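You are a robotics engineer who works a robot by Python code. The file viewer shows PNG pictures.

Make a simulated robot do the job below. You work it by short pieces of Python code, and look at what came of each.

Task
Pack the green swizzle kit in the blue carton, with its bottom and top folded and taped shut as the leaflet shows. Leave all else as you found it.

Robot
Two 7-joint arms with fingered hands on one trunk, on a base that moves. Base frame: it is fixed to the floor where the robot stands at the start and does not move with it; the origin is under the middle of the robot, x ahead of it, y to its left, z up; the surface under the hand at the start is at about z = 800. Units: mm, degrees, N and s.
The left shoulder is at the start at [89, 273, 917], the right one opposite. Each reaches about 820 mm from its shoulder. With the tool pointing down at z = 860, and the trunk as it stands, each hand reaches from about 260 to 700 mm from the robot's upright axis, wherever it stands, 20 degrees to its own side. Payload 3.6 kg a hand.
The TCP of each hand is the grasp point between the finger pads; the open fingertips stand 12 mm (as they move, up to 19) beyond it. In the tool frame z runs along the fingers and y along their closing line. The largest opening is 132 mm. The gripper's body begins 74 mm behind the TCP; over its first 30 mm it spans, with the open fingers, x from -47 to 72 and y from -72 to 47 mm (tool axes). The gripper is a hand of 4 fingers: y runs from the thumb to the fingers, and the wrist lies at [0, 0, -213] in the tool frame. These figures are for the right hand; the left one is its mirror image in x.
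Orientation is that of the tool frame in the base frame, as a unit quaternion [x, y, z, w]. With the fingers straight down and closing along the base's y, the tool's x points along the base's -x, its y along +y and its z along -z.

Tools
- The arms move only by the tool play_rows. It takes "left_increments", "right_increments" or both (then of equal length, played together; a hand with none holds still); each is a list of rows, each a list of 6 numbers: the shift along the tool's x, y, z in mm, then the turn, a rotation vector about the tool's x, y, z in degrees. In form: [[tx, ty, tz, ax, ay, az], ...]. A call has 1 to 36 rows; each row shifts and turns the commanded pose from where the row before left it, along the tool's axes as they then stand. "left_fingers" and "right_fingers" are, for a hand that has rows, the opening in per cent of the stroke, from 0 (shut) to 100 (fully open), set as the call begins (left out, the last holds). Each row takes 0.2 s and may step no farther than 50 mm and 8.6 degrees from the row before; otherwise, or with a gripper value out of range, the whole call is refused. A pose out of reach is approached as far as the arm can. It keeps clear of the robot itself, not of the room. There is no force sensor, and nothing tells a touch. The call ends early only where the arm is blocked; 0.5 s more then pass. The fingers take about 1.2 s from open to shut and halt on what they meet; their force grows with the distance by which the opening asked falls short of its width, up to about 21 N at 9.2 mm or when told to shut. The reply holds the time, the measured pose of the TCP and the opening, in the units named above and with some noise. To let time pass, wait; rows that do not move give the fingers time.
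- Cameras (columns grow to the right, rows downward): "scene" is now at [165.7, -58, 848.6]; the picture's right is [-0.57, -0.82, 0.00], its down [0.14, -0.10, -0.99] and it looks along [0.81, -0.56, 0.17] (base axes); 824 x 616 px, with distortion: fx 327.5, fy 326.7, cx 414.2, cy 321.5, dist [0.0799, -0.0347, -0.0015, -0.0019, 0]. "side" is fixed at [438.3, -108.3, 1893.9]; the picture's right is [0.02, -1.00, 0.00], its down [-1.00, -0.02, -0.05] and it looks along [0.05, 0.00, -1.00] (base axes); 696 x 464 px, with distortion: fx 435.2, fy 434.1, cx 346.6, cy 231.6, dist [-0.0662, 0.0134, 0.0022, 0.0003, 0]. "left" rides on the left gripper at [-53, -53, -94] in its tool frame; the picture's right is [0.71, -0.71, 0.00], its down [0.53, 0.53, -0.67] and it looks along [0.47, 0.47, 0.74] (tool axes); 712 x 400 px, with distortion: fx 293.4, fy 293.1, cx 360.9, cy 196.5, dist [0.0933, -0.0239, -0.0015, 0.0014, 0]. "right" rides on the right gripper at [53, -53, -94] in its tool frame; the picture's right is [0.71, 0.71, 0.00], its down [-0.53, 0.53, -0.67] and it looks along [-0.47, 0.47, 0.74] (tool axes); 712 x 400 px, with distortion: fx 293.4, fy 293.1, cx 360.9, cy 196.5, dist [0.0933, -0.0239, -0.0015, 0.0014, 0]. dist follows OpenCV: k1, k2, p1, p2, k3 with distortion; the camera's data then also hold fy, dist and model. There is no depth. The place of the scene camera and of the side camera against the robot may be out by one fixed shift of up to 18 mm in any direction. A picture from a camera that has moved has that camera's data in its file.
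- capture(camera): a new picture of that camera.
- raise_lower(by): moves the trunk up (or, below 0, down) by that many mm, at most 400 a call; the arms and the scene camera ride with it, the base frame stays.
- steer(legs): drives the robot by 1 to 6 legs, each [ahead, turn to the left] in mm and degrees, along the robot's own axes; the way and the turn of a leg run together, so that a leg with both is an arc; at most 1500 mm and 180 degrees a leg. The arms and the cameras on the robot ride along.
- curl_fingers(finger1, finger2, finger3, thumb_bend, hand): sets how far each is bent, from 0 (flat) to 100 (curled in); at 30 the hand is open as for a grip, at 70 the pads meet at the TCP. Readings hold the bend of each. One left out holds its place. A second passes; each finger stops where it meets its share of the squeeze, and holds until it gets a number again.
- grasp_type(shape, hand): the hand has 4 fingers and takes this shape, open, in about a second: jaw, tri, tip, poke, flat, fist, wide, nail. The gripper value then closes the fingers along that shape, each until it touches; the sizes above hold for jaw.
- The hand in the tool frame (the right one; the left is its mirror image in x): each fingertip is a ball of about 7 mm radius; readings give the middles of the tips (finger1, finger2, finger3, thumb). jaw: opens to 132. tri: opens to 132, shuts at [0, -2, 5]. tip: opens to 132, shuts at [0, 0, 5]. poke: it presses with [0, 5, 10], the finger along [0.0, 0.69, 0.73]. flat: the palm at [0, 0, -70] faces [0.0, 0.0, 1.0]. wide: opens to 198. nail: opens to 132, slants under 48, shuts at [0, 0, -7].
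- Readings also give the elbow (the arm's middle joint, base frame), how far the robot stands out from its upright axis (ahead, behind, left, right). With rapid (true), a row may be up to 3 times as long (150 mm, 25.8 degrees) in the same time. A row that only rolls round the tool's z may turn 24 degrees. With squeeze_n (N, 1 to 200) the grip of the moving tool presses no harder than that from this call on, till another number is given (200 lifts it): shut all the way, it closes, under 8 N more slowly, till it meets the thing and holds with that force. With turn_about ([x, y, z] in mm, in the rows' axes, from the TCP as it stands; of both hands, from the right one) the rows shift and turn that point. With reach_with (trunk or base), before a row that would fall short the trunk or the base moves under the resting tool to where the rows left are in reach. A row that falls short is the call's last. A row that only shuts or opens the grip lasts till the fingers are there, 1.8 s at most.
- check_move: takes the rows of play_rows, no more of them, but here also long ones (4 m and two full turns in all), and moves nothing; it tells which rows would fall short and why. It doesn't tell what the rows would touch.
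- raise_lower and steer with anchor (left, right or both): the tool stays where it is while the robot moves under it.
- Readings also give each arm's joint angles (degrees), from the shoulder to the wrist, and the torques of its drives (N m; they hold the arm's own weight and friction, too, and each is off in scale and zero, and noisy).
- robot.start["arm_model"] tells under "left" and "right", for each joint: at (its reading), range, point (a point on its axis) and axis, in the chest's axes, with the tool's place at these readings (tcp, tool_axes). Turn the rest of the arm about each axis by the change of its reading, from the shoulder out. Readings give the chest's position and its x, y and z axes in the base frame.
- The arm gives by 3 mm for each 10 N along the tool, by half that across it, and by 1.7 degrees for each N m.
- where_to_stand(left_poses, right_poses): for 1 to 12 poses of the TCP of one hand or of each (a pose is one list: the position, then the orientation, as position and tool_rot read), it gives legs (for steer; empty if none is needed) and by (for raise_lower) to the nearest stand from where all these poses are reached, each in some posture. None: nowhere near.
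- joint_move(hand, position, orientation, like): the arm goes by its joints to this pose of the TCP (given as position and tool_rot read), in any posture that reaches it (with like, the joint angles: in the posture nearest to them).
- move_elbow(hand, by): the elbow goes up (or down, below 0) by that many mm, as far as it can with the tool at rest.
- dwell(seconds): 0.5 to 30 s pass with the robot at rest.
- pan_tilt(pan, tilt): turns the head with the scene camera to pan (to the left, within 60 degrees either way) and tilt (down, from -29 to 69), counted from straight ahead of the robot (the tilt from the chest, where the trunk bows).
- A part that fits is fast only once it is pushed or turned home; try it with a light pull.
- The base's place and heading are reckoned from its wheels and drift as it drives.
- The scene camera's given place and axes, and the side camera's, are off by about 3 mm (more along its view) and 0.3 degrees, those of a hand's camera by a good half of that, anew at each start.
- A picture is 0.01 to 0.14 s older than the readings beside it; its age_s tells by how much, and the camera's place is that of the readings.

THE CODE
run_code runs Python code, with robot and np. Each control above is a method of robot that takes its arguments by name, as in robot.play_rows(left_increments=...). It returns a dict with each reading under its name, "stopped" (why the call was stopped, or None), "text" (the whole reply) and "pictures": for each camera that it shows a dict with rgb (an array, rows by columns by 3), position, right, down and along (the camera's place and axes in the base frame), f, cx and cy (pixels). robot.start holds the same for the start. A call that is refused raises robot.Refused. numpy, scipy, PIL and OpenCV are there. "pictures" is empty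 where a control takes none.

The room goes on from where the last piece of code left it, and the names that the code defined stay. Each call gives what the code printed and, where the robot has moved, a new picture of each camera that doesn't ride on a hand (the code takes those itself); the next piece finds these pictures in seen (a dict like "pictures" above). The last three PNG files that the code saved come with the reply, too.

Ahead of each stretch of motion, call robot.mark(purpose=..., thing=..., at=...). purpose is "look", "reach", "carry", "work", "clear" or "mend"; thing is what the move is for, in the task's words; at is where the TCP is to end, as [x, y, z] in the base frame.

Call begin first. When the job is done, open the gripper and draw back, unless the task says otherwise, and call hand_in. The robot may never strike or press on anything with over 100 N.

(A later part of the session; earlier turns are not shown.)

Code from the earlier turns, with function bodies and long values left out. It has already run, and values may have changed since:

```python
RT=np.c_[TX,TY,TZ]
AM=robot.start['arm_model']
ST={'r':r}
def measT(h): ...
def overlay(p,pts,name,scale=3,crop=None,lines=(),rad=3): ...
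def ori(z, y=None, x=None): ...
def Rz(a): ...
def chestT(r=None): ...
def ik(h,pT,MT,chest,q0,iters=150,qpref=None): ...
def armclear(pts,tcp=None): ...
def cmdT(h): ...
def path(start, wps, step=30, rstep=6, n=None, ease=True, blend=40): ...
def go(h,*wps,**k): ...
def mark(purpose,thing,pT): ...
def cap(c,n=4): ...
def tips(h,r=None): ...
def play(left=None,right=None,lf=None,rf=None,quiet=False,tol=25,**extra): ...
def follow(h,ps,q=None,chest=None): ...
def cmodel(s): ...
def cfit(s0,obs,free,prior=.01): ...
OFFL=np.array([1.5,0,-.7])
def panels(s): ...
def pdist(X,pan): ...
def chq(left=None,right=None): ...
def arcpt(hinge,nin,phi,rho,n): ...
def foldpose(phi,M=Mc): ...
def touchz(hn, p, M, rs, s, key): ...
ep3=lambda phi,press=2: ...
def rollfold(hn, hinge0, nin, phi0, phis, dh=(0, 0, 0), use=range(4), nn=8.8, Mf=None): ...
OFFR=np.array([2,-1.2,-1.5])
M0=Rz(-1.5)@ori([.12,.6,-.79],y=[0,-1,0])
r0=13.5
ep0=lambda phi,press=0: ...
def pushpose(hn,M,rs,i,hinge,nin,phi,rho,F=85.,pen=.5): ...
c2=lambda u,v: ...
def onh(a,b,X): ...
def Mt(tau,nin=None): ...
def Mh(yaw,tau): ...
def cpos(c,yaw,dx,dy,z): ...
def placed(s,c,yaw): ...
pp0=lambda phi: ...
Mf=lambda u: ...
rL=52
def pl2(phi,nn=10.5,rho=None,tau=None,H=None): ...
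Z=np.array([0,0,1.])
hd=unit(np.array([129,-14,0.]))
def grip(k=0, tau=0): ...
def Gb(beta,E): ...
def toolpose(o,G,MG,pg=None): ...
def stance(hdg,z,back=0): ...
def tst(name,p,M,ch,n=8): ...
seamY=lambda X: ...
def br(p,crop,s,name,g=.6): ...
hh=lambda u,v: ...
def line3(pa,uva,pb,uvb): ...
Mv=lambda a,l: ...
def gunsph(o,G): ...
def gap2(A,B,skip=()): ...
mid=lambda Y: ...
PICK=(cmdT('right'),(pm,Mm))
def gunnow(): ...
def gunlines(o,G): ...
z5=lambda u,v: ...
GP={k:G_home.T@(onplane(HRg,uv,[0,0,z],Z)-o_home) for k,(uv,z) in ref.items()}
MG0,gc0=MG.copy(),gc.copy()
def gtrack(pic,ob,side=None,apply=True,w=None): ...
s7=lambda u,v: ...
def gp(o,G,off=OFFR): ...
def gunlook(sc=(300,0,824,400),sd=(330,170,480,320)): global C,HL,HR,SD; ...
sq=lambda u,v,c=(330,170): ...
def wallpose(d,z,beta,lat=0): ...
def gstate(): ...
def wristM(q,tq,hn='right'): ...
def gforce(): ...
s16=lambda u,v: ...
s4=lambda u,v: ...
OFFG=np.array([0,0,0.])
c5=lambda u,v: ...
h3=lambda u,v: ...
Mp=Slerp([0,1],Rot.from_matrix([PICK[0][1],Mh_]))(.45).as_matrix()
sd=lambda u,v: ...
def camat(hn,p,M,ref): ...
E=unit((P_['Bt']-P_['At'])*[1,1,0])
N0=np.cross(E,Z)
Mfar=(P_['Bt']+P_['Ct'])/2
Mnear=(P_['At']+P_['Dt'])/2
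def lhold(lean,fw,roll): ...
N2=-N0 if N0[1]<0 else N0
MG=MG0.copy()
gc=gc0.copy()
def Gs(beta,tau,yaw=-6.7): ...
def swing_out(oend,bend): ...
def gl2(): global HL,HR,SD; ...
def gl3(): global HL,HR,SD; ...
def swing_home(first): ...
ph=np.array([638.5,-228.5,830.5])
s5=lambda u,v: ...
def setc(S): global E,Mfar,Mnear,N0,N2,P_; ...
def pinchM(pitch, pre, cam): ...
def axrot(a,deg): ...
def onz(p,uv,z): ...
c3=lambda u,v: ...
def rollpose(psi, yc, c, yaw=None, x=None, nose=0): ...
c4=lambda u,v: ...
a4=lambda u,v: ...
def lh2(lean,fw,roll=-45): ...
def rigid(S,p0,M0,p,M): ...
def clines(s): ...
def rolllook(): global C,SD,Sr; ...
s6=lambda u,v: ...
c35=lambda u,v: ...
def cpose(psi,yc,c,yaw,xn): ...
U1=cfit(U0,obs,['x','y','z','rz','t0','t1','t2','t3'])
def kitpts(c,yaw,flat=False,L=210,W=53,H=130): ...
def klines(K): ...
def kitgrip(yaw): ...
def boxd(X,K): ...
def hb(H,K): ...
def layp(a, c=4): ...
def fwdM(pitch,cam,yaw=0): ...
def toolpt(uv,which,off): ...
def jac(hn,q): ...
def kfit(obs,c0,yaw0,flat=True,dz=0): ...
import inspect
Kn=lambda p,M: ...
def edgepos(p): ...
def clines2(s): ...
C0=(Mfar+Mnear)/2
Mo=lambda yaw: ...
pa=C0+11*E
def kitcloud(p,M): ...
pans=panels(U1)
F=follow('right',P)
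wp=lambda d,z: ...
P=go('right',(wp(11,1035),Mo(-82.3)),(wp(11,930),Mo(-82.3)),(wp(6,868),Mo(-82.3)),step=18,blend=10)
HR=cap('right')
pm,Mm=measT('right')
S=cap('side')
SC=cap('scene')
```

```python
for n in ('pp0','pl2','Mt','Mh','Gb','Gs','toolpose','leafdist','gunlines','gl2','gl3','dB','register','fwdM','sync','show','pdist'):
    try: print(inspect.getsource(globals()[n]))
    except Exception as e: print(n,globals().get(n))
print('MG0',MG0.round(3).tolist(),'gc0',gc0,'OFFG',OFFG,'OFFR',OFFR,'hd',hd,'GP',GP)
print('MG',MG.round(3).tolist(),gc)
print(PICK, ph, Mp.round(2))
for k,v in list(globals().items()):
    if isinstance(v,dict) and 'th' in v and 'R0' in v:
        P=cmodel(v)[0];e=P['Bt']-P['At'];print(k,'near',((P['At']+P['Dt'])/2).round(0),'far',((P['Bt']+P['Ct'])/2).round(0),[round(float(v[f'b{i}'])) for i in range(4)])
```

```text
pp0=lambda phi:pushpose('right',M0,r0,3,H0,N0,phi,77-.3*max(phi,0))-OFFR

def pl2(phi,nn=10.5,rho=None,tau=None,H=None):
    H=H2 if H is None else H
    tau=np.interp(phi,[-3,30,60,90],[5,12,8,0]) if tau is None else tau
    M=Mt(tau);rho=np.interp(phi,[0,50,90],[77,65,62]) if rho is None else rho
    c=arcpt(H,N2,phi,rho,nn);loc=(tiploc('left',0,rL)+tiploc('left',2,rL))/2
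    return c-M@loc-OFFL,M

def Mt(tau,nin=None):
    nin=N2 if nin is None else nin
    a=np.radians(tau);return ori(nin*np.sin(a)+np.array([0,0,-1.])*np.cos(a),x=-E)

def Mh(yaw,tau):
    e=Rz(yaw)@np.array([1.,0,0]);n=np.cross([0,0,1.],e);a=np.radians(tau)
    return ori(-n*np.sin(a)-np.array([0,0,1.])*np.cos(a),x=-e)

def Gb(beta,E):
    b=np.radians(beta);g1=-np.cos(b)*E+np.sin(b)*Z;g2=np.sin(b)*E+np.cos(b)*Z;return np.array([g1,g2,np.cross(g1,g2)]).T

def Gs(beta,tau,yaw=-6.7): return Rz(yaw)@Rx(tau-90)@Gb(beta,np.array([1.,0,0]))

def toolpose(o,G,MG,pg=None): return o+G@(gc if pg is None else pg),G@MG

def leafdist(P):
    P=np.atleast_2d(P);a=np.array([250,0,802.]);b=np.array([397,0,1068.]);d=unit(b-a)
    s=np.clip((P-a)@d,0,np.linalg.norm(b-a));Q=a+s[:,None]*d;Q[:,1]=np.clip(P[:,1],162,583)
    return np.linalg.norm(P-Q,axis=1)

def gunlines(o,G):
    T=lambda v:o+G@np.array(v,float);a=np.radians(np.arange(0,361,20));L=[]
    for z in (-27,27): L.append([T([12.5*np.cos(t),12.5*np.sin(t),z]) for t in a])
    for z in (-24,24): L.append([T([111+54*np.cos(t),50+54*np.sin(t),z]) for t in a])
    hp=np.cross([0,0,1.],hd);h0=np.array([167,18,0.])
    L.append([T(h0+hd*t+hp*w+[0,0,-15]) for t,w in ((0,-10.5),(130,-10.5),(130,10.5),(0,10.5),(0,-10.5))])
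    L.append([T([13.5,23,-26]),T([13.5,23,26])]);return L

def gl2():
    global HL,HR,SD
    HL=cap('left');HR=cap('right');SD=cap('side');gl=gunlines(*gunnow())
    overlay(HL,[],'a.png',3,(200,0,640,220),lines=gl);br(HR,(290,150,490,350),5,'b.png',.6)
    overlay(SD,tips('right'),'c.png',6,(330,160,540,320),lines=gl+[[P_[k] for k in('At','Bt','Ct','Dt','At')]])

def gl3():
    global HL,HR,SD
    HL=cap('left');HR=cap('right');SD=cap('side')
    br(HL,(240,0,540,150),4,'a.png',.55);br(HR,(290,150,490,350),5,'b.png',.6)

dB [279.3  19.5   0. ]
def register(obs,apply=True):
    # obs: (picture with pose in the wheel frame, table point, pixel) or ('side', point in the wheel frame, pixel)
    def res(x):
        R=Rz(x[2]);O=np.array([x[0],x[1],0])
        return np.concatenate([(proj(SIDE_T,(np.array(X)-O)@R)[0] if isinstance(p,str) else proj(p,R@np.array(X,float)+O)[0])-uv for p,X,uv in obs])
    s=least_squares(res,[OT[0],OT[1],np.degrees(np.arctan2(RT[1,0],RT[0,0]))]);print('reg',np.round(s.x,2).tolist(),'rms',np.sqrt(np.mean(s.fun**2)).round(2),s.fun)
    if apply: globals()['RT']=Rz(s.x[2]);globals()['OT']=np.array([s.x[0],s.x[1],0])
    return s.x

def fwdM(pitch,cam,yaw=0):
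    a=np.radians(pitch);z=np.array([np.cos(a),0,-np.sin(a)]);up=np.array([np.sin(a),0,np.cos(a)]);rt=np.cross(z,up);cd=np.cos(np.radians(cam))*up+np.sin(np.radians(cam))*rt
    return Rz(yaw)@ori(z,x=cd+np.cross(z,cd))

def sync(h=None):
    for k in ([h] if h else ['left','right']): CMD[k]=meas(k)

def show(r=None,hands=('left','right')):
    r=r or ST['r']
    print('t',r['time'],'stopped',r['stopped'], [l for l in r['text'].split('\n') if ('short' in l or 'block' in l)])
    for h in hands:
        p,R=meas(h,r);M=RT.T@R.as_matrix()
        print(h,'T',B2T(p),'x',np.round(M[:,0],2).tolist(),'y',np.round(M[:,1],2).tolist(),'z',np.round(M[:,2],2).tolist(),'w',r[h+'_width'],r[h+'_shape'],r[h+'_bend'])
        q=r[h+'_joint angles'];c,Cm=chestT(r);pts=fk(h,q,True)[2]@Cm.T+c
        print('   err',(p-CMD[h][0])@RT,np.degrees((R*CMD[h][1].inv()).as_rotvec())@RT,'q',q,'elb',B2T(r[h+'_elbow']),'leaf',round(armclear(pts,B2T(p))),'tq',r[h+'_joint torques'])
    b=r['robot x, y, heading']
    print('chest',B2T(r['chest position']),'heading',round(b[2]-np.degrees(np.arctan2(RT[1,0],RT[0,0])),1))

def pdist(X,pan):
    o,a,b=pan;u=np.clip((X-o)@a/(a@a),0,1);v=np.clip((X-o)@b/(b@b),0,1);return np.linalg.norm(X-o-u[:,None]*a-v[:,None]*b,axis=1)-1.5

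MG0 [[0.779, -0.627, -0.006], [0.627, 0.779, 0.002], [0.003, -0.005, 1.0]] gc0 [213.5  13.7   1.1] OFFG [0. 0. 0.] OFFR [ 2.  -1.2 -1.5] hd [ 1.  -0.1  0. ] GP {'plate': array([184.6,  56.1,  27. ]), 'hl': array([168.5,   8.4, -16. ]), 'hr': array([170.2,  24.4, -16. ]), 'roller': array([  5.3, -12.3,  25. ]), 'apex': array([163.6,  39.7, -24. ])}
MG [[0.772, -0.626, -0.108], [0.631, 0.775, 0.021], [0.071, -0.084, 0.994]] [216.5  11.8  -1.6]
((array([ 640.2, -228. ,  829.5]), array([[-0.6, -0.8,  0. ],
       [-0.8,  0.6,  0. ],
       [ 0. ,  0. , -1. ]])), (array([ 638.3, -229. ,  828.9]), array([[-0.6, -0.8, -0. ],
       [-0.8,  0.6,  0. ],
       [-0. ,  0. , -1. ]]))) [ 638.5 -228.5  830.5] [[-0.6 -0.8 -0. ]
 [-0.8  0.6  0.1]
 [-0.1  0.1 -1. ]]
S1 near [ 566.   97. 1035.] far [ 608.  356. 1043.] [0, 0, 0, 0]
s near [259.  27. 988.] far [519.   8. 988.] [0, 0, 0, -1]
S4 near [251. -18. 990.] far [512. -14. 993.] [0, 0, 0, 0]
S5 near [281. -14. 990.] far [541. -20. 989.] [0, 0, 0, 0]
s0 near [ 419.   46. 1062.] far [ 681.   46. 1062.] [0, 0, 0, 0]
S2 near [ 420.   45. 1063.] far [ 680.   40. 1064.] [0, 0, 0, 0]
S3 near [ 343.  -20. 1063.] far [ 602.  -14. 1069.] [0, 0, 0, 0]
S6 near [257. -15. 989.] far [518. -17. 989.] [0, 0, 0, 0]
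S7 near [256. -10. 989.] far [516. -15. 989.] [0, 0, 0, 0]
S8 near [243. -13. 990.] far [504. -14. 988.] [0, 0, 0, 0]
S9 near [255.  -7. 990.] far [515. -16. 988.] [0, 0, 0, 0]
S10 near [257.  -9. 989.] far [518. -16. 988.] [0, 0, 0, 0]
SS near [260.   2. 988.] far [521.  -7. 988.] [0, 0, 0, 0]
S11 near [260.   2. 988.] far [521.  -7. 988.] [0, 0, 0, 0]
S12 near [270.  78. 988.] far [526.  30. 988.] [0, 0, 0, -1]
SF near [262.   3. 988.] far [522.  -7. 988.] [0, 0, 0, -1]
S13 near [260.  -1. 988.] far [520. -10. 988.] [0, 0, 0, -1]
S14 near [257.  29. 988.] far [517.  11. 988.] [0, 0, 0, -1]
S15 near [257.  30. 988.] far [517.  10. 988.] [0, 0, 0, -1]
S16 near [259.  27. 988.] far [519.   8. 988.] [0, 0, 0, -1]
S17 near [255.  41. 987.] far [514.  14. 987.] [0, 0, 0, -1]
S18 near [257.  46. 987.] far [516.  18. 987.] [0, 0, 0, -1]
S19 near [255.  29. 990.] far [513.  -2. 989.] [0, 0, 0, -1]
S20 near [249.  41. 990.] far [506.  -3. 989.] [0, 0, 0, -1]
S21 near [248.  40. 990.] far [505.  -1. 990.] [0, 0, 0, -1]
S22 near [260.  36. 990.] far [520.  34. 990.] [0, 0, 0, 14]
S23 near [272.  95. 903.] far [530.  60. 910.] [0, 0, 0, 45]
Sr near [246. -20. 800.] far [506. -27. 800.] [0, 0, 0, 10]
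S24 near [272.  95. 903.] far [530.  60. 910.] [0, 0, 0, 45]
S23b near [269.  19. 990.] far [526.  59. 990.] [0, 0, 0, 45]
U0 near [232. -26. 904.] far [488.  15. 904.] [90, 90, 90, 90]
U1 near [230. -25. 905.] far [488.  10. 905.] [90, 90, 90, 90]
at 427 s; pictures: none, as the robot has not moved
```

```python
def moved(S,c,yaw):
    P=cmodel(S)[0];c0=(P['At']+P['Ct'])/2;e=P['Bt']-P['At'];y0=np.degrees(np.arctan2(e[1],e[0]))
    return rigid(S,c0,np.eye(3),np.array([c[0],c[1],c0[2]]),Rz(yaw-y0))
def chestH(x,y,hd_,z=1209.):
    c,Cm=chestT();h0=ST['r']['robot x, y, heading'][2]-np.degrees(np.arctan2(RT[1,0],RT[0,0]))
    return np.array([x,y,z]),Rz(hd_-h0)@Cm
def best(h,p,M,ch,q0):
    q,e,pts=ik(h,p,M,ch,q0,100);return f"e{e:.0f} q{q.round(0).astype(int).tolist()} leaf{armclear(pts,p):.0f} d{np.linalg.norm(pts[5]-pts[1]):.0f}"
print('M0',M0.round(2).tolist() if 'M0' in globals() else None,'r0',r0,'OFFL',OFFL, 'rL',rL)
qL=ST['r']['left_joint angles'];qR=ST['r']['right_joint angles']
for (cx,cy,yaw),(bx,by,bh) in [((376,-20,-6),(44,100,4)),((376,-20,-6),(44,130,4)),((380,-15,0),(44,100,4))]:
    Sx=moved(U1,(cx,cy),yaw);setc(Sx);ch=chestH(bx,by,bh);Cc=(Mfar+Mnear)/2
    print('--',cx,cy,yaw,bx,by,bh)
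    for nm,p,M in [('hold short',Cc+37*N2+12*Z,Mh(yaw,0)),('hold short 10',Cc+37*N2+12*Z,Mh(yaw,10)),('left flap',Cc-50*E+75*N2+90*Z,Mh(yaw,25)),('seam',Cc-60*E+12*Z,Mh(yaw,0))]:
        w=ch[1].T@(p-213*M[:,2]-ch[0]);print('L',nm,best('left',p,M,ch,qL),w.round(0))
    MGk,gck=MG,gc;MG,gc=MG0,gc0
    for nm,(p,M),q0 in [('far flap',(Mfar+95*Z,Mo(yaw-90)),qR),('pick',PICK[0],qR),('far wall',wallpose(10,850,128),[60,50,-60,30,0,60,0]),('top',wallpose(-90,917,80),[60,50,-60,60,0,60,0])]:
        print('R',nm,best('right',p,M,ch,q0))
    MG,gc=MGk,gck
setc(U1)
```

```text
M0 [[0.99, 0.07, 0.14], [-0.03, -0.8, 0.6], [0.15, -0.59, -0.79]] r0 13.5 OFFL [ 1.5  0.  -0.7] rL 52
yaw -6.0 far [505.3 -33.6 904.7] near [246.7  -6.4 904.7]
-- 376 -20 -6 44 100 4
L hold short e0 q[94, 3, -90, 82, -88, 72, -3] leaf105 d491 [ 330. -107.  -75.]
L hold short 10 e0 q[91, 9, -89, 89, -92, 64, -2] leaf88 d468 [337. -70. -78.]
L left flap e0 q[89, 29, -82, 117, -95, 56, 7] leaf85 d365 [303.  28. -17.]
L seam e0 q[97, -3, -90, 87, -89, 71, 8] leaf130 d477 [ 265. -133.  -76.]
R far flap e0 q[66, 42, -52, 101, 78, -103, -13] leaf224 d429
R pick e0 q[60, 42, -61, 49, 76, -77, -121] leaf439 d571
R far wall e0 q[53, 38, -47, 42, -21, 72, -116] leaf385 d581
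R top e0 q[13, 63, -17, 132, -47, 33, -123] leaf264 d298
yaw -6.0 far [505.3 -33.6 904.7] near [246.7  -6.4 904.7]
-- 376 -20 -6 44 130 4
L hold short e0 q[95, -3, -90, 74, -87, 73, -5] leaf105 d513 [ 328. -137.  -75.]
L hold short 10 e0 q[92, 4, -88, 83, -91, 64, -4] leaf88 d489 [ 335. -100.  -78.]
L left flap e0 q[91, 23, -82, 112, -95, 56, 8] leaf85 d384 [300.  -2. -17.]
L seam e0 q[98, -9, -90, 78, -87, 72, 5] leaf131 d502 [ 263. -163.  -76.]
R far flap e0 q[64, 46, -51, 103, 79, -103, -16] leaf224 d420
R pick e0 q[59, 43, -60, 47, 77, -76, -125] leaf421 d574
R far wall e0 q[54, 40, -48, 38, -19, 77, -117] leaf385 d586
R top e0 q[7, 63, -10, 130, -41, 39, -128] leaf264 d306
yaw 0.0 far [510.  -15.  904.7] near [250.  -15.  904.7]
-- 380 -15 0 44 100 4
L hold short e0 q[94, 4, -91, 83, -89, 72, 3] leaf104 d487 [ 331. -102.  -75.]
L hold short 10 e0 q[91, 10, -89, 91, -94, 64, 5] leaf88 d462 [333. -65. -78.]
L left flap e0 q[90, 29, -83, 119, -100, 56, 17] leaf90 d354 [289.  30. -17.]
L seam e0 q[97, -3, -90, 86, -89, 71, 13] leaf129 d480 [ 268. -134.  -75.]
R far flap e0 q[68, 39, -54, 98, 78, -103, -19] leaf210 d439
R pick e0 q[60, 42, -61, 49, 76, -77, -121] leaf439 d571
R far wall e0 q[64, 26, -54, 16, -18, 87, -121] leaf370 d602
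R top e0 q[17, 59, -18, 127, -45, 41, -125] leaf258 d321
yaw 7.7 far [488.1   9.7 904.7] near [230.4 -25.1 904.7]
at 427 s; pictures: none, as the robot has not moved
```

```python
Sx=moved(U1,(378,-15),-4);Ex=Rz(-4)@np.array([1.,0,0]);pe=np.array([378,-15,859.])+6*Ex+2.2*np.cross(Ex,Z)
P=go('right',(wp(6,859),Mo(-82.3)),n=3,ease=False);P+=path(P[-1],[(pe,Mo(-94))],n=6)
assert chq(right=P).startswith('every')
mark('carry','green swizzle kit',pe)
play(right=P)
print(np.array(ST['r']['right_fingertips']).round(1))
S=cap('side');SC=cap('scene')
overlay(S,tips('right'),'a.png',scale=6,crop=(290,220,450,385),lines=clines2(Sx)[-4:])
overlay(SC,[],'c.png',scale=3.5,crop=(400,70,720,330),lines=clines2(Sx))
```

```text
t 429.2 stopped None []
right T [384.1 -17.7 859.6] x [-1.0, 0.06, -0.0] y [0.06, 1.0, 0.0] z [0.0, 0.0, -1.0] w 126.8 tip [9.0, 32.0, 10.0, 32.0]
   err [ 0.3 -0.1  0.6] [ 0.2 -0.2  0.5] q [67.8, 25.8, -58.6, 41.6, 70.2, -82.1, -56.7] elb [ 124.1 -135.7 1124.3] leaf 181 tq [15.27, 5.45, 3.47, 1.73, -0.14, 0.34, 0.25]
chest [-230.   171.4 1207.7] heading 3.9
[[ 93.1  -0.4  -6. ]
 [  0.3  69.1   6.3]
 [-91.9   0.   -5.7]
 [ -0.1 -69.5   6.3]]
at 429 s; pictures: scene, side, a.png, c.png
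```

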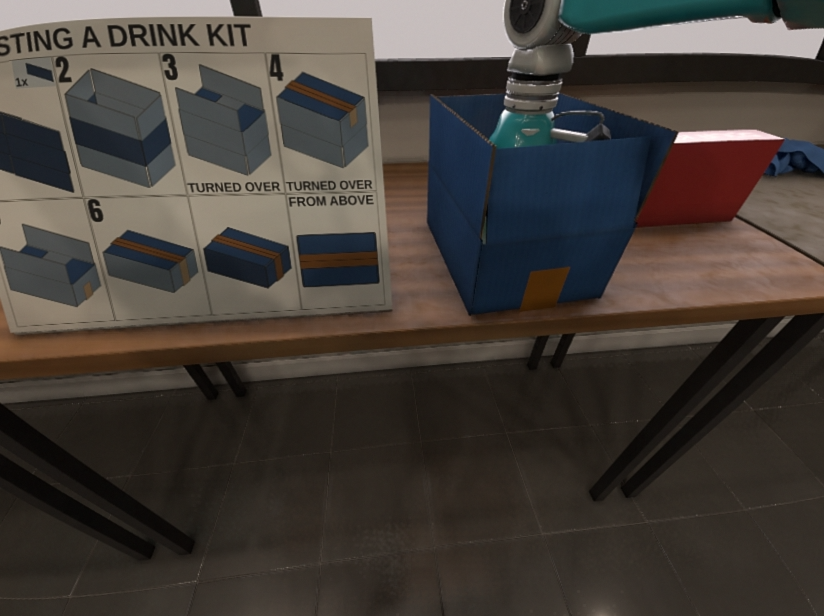

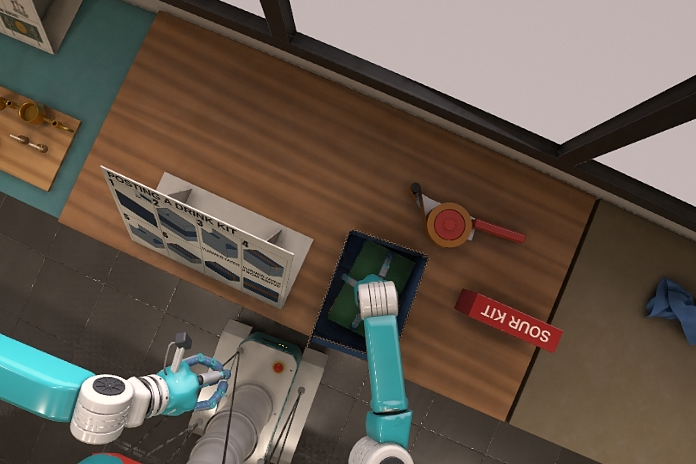

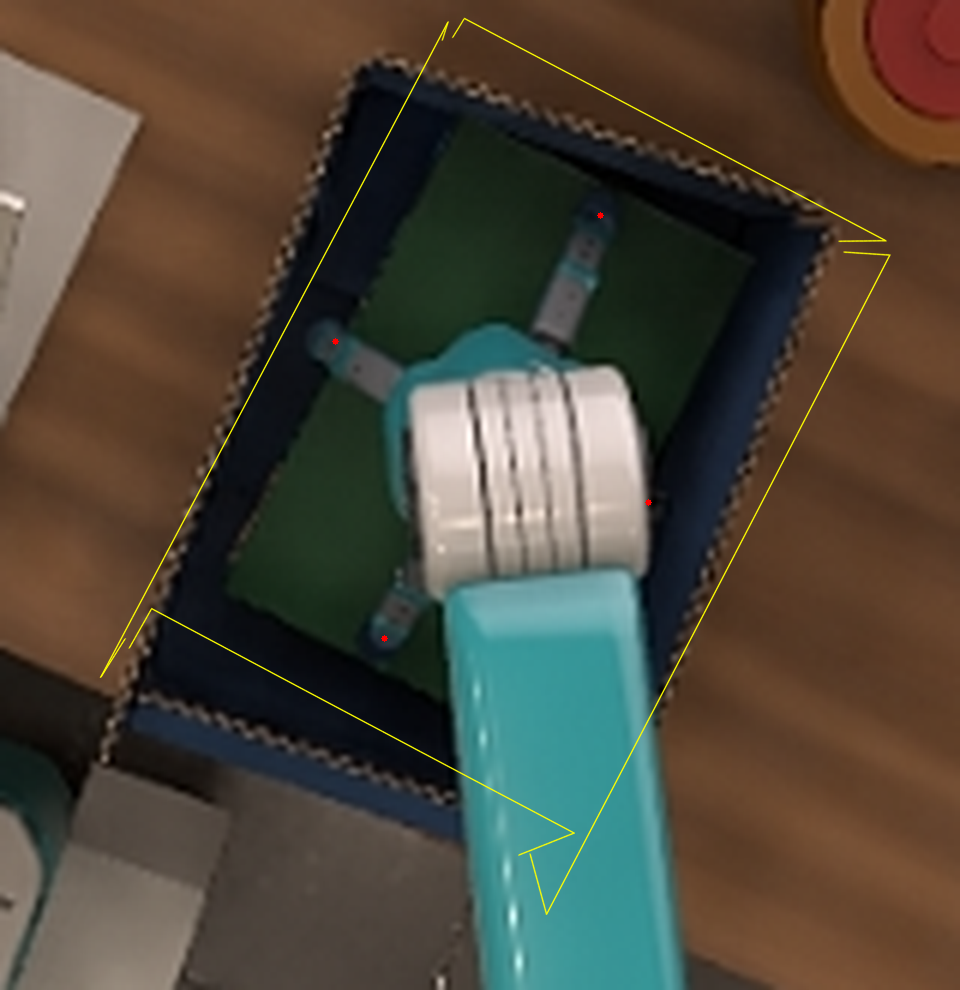

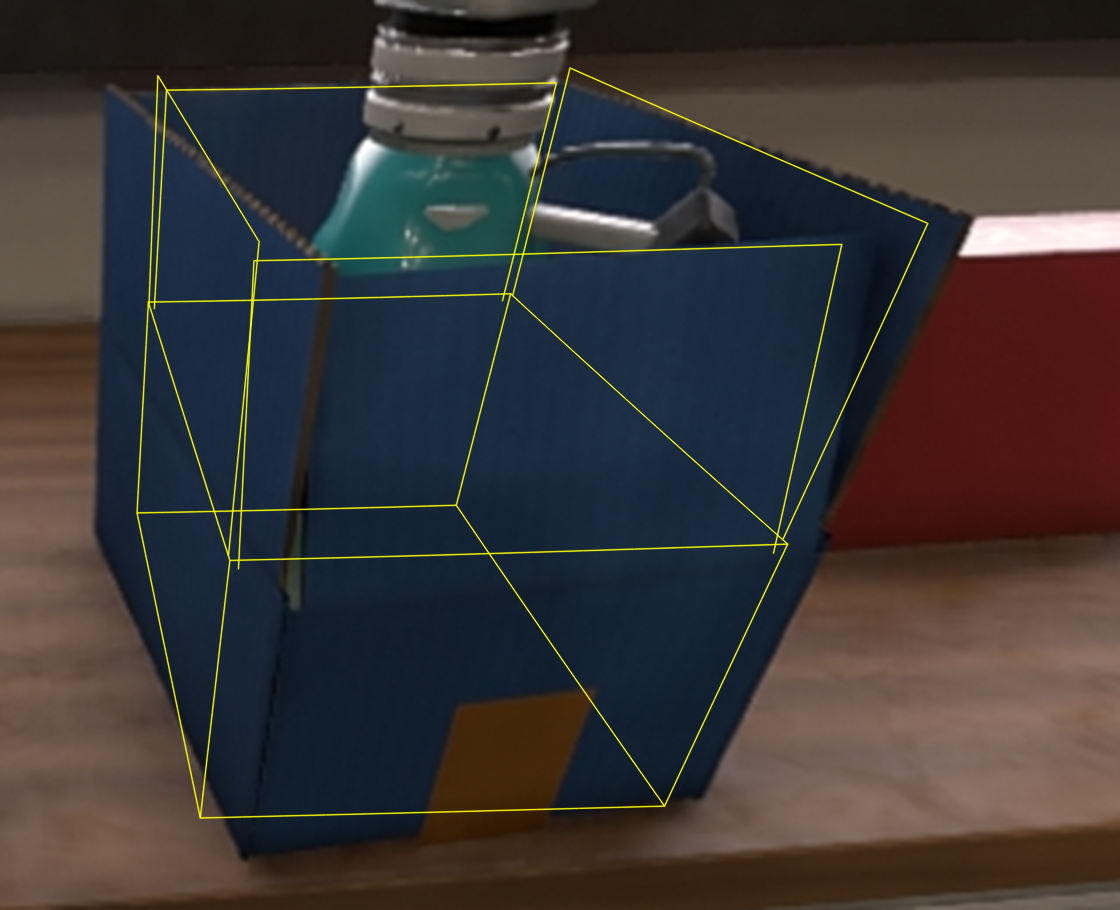

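```python
sa=lambda u,v:((u+.5)/6-.5+290,(v+.5)/6-.5+220)
sc=lambda u,v:((u+.5)/3.5-.5+400,(v+.5)/3.5-.5+70)
U2=cfit(U1,[(S,'t2a',sa(357,68)),(S,'t2b',sa(104,762)),(S,'t0b',sa(836,232)),(S,'t1b',sa(376,60)),(SC,'t2b',sc(332,265)),(SC,'t2a',sc(108,88)),(SC,'t0a',sc(972,215)),(SC,'Db',sc(244,857)),(SC,'Ab',sc(701,797)),(SC,'Cb',sc(96,530)),(S,'t3a',sa(140,700))],['x','y','rz','t0','t2','t3'])
setc(U2);C0=(Mfar+Mnear)/2;pm,Mm=measT('right');print(C0,(pm-C0)@E,(pm-C0)@N2)
K=Kn(pm,Mm);print({k:(round((v-C0)@E),round((v-C0)@N2)) for k,v in K.items() if k[2]=='b'})
overlay(S,tips('right'),'a.png',scale=6,crop=(290,220,450,385),lines=clines2(U2)[-4:]+klines(K)[1:2])
overlay(SC,[],'c.png',scale=3.5,crop=(400,70,720,330),lines=clines2(U2))
```

```text
{'x': 242.7, 'y': -104.1, 'rz': -3.6, 't0': 0.1, 't2': -1.1, 't3': 16.3}
res [('t2a', [-0.0, -1.8]), ('t2b', [0.1, -1.0]), ('t0b', [-1.2, -0.9]), ('t1b', [-0.4, -1.4]), ('t2b', [-0.0, 0.2]), ('t2a', [0.4, -0.5]), ('t0a', [0.6, 1.5]), ('Db', [1.4, -0.1]), ('Ab', [-0.9, 1.6]), ('Cb', [0.7, 1.3]), ('t3a', [-0.1, -0.0])]
axes [[0.997, 0.072, 0.0], [-0.072, 0.997, 0.0], [0.0, 0.0, 1.0]]
yaw 4.1 far [495.9  -0.2 904.7] near [236.6 -18.8 904.7]
[366.3  -9.5 904.7] 17.229323512460642 -9.427510107140145
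{'NLb': (128, 40), 'NRb': (-80, 69), 'FLb': (110, -89), 'FRb': (-98, -60)}
at 429 s; pictures: a.png, c.png
```

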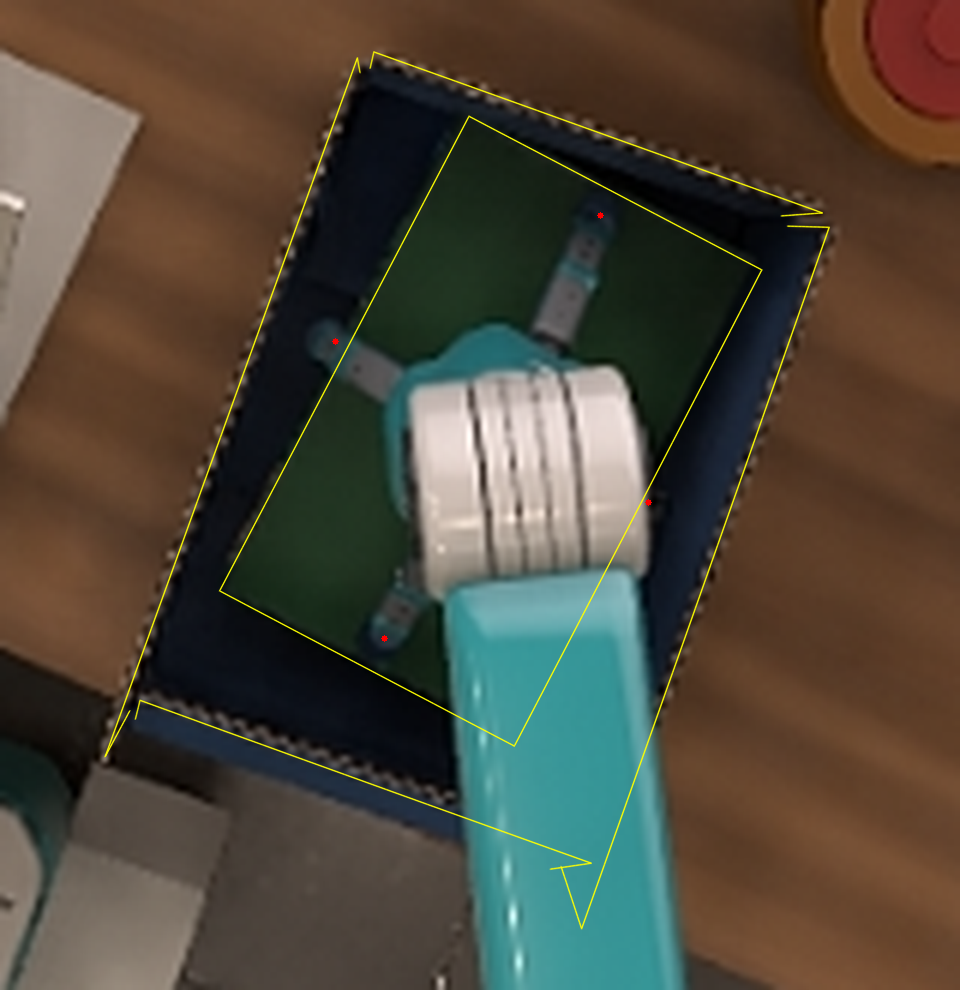

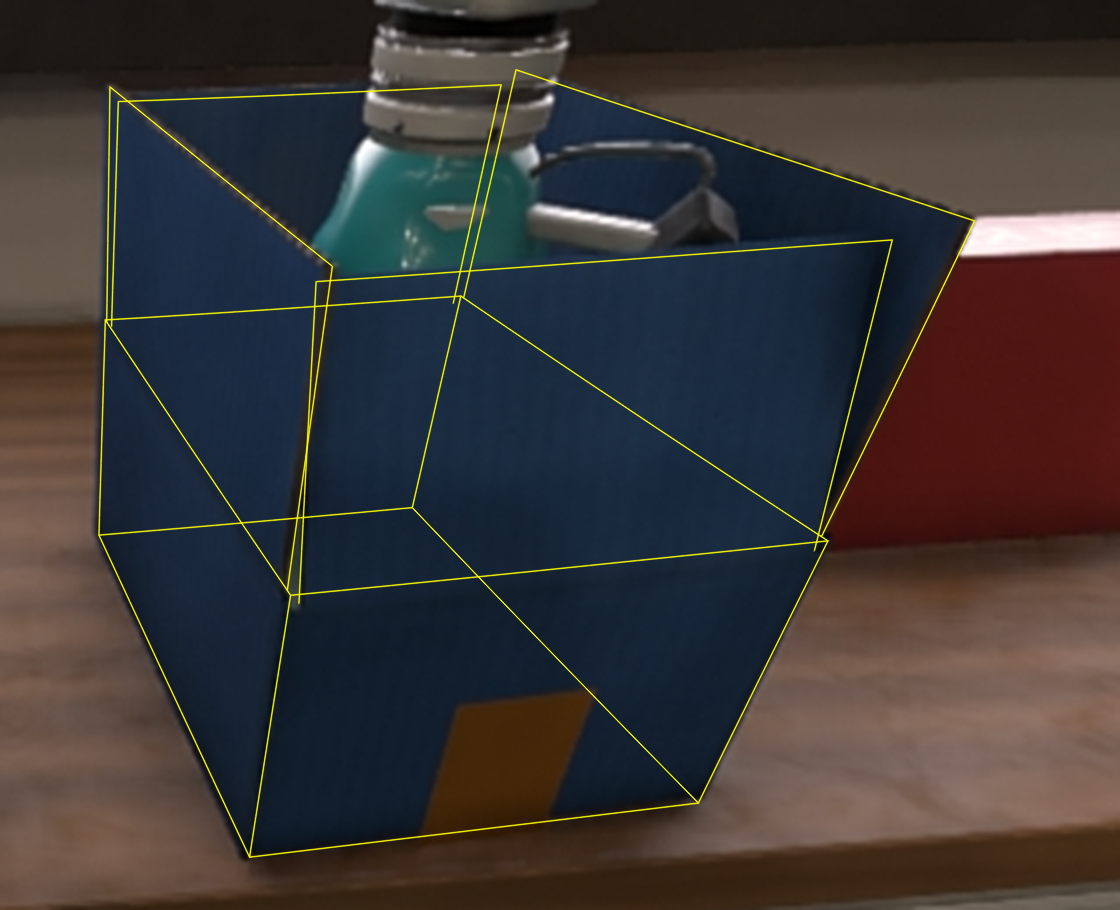

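```python
pc,Mc=cmdT('right');Cn=np.array([378,-15,0.]);Cc=np.array([365,-9.5,0.]);Rr=Rz(-8.5)
p1=Cn+Rr@(pc-Cc);p1[2]=859.5
P=go('right',(p1,Rz(-1.5)@Rr@Mc),n=5)
pe=np.array([378,-15,859.])+8*Ex+2.0*np.cross(Ex,Z)
P+=path(P[-1],[(pe,Mo(-94))],n=4)
print(p1,pe);assert chq(right=P).startswith('every')
play(right=P)
S=cap('side');SC=cap('scene')
overlay(S,tips('right'),'a.png',scale=6,crop=(290,220,450,385),lines=clines2(Sx)[-4:])
overlay(SC,[],'c.png',scale=3.5,crop=(400,70,720,330),lines=clines2(Sx))
```

```text
[395.4 -25.8 859.5] [385.8 -17.6 859. ]
t 431.5 stopped None []
right T [385.2 -18.  861.3] x [-1.0, 0.08, -0.0] y [0.08, 1.0, -0.0] z [0.0, -0.0, -1.0] w 126.8 tip [9.0, 32.0, 10.0, 32.0]
   err [-0.6 -0.4  2.3] [-0.1 -0.  -0.8] q [67.9, 25.2, -57.9, 40.4, 69.5, -82.1, -56.3] elb [ 125.5 -131.8 1125. ] leaf 181 tq [14.6, 3.58, 2.95, 2.73, 0.33, -0.28, -0.36]
chest [-229.4  171.3 1207.7] heading 3.9
at 431 s; pictures: scene, side, a.png, c.png
```

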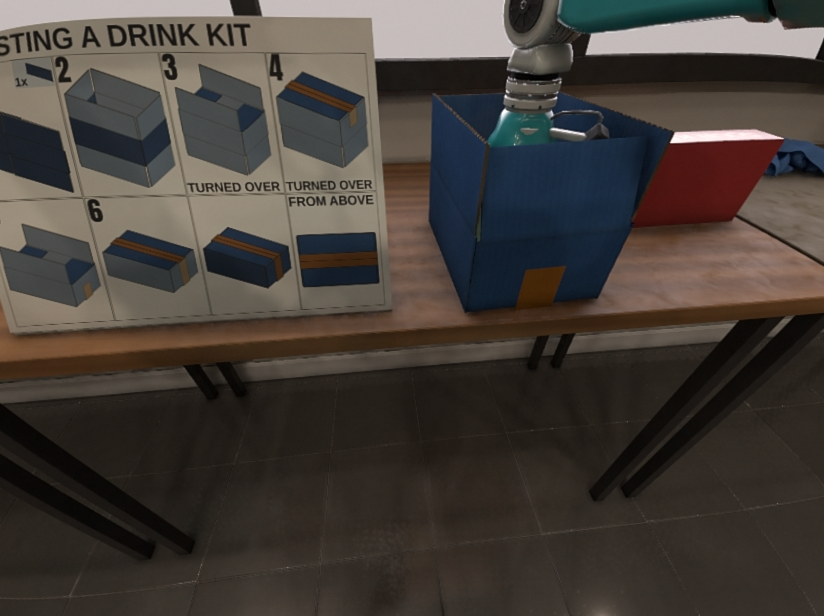

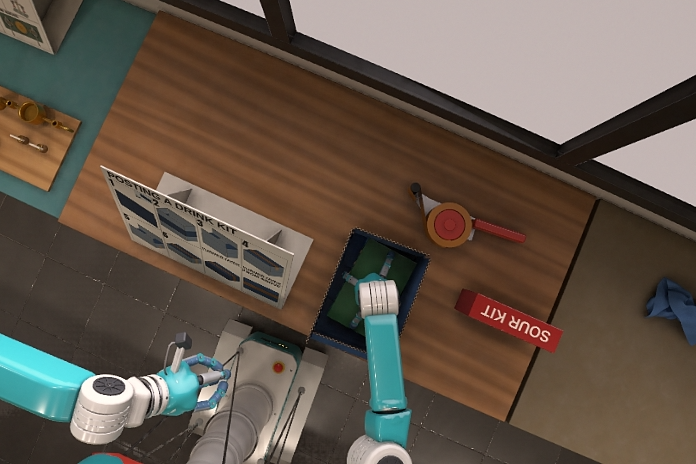

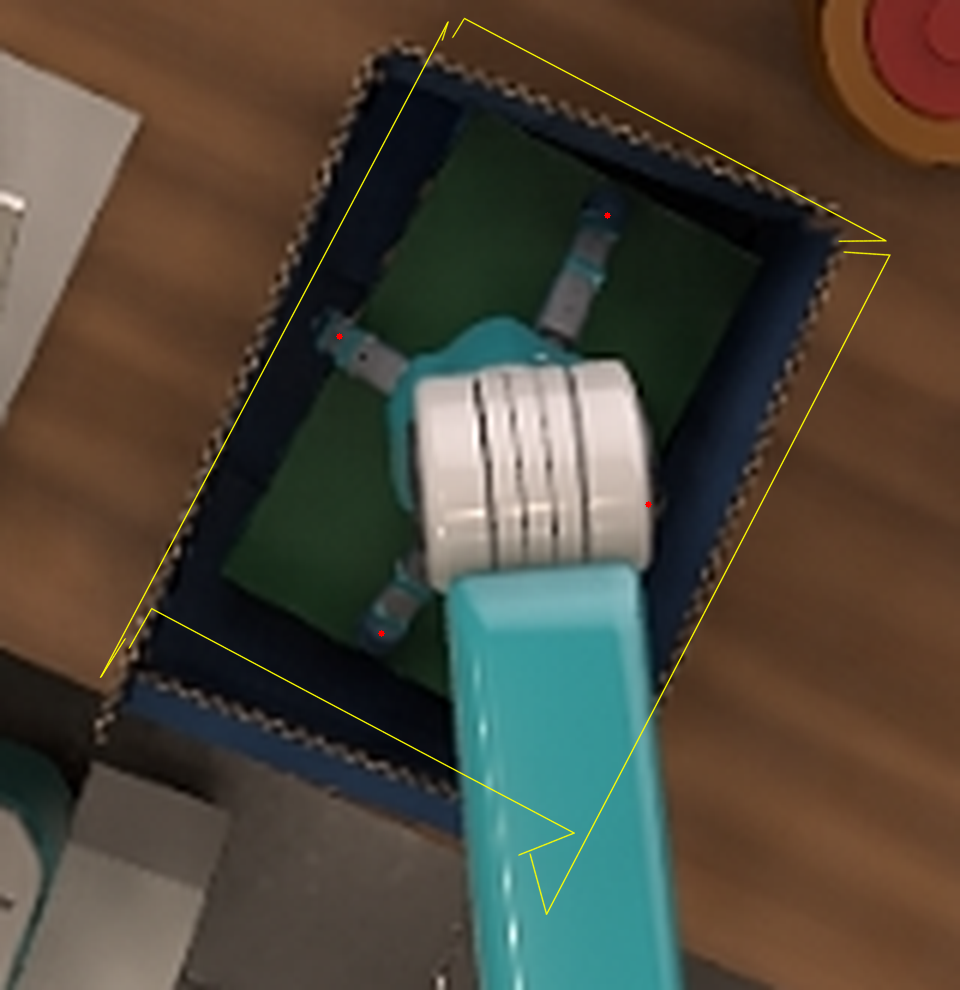

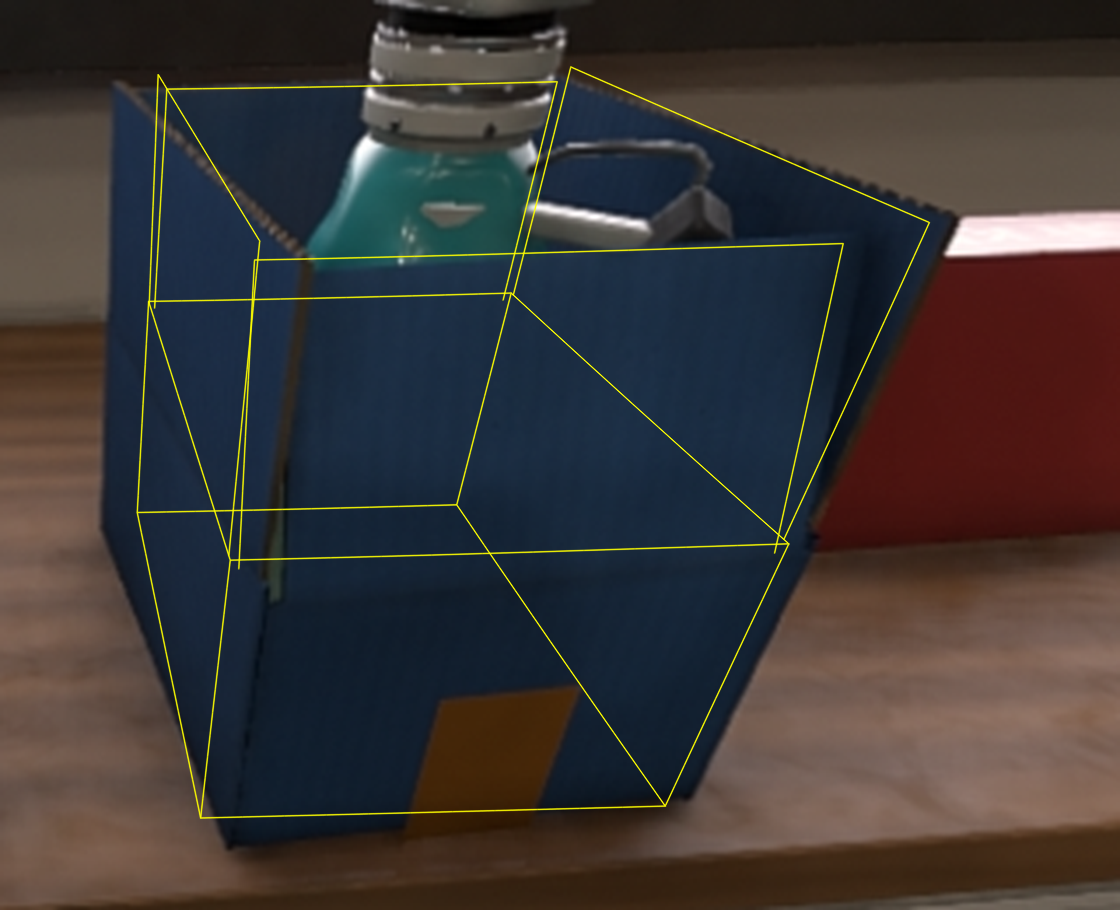

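```python
U3=cfit(U2,[(S,'t2a',sa(376,56)),(S,'t2b',sa(98,740)),(S,'t0b',sa(845,228)),(S,'t1b',sa(396,46)),(SC,'t2b',sc(306,260)),(SC,'t2a',sc(115,84)),(SC,'t0a',sc(959,215)),(SC,'Db',sc(230,849)),(SC,'Ab',sc(690,797)),(SC,'Cb',sc(101,525)),(S,'t3a',sa(140,678))],['x','y','rz','t0','t2','t3'])
setc(U3);C0=(Mfar+Mnear)/2;pm,Mm=measT('right');print(C0,(pm-C0)@E,(pm-C0)@N2)
y3=np.degrees(np.arctan2(E[1],E[0]));pc,Mc=cmdT('right');Rr=Rz(-4-y3);p1=Cn+Rr@(pc-C0*[1,1,0]);p1[2]=858
P=go('right',(p1,Rr@Mc),n=4);assert chq(right=P).startswith('every')
mark('carry','green swizzle kit',p1);play(right=P,quiet=True)
mark('clear','green swizzle kit',p1+[0,0,150]);play(right=[P[-1]],rf=100)
print(np.array(ST['r']['right_fingertips']).round(1))
S=cap('side');SC=cap('scene');HR=cap('right')
overlay(S,tips('right'),'a.png',scale=6,crop=(290,220,450,385),lines=clines2(Sx)[-4:])
overlay(SC,[],'c.png',scale=3.5,crop=(400,70,720,330),lines=clines2(Sx));br(HR,(0,0,712,400),2,'b.png',.6)
```

```text
{'x': 243.2, 'y': -100.3, 'rz': -1.8, 't0': 0.2, 't2': -1.5, 't3': 17.0}
res [('t2a', [-0.5, -1.9]), ('t2b', [0.2, -0.9]), ('t0b', [-0.7, 0.2]), ('t1b', [-0.7, -1.0]), ('t2b', [0.2, -0.3]), ('t2a', [0.1, -0.4]), ('t0a', [0.3, 1.4]), ('Db', [1.2, -0.6]), ('Ab', [-0.7, 1.5]), ('Cb', [1.1, 1.0]), ('t3a', [-0.2, -0.1])]
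axes [[0.999, 0.04, 0.0], [-0.04, 0.999, 0.0], [0.0, 0.0, 1.0]]
yaw 2.3 far [499.6  -4.5 904.7] near [239.8 -14.9 904.7]
[369.7  -9.7 904.7] 15.179768324417369 -8.944914647938155
t 433.6 stopped None []
right T [392.7 -22.7 860.8] x [-0.99, 0.17, -0.01] y [0.17, 0.99, 0.0] z [0.01, 0.0, -1.0] w 131.1 tip [7.0, 30.0, 9.0, 30.0]
   err [-0.4  1.9  2.8] [ 0.1 -0.6  0.6] q [68.7, 23.9, -57.3, 36.3, 69.2, -81.3, -53.9] elb [ 124.7 -123.8 1127.1] leaf 185 tq [13.91, 6.21, 2.5, 0.49, -0.38, -0.15, -0.01]
chest [-230.1  171.8 1207.7] heading 3.9
[[ 94.7   0.3  -8.8]
 [ -0.1  72.3   5.7]
 [-91.9   0.   -5.7]
 [ -0.3 -70.7   6.3]]
at 434 s; pictures: scene, side, a.png, c.png, b.png
```

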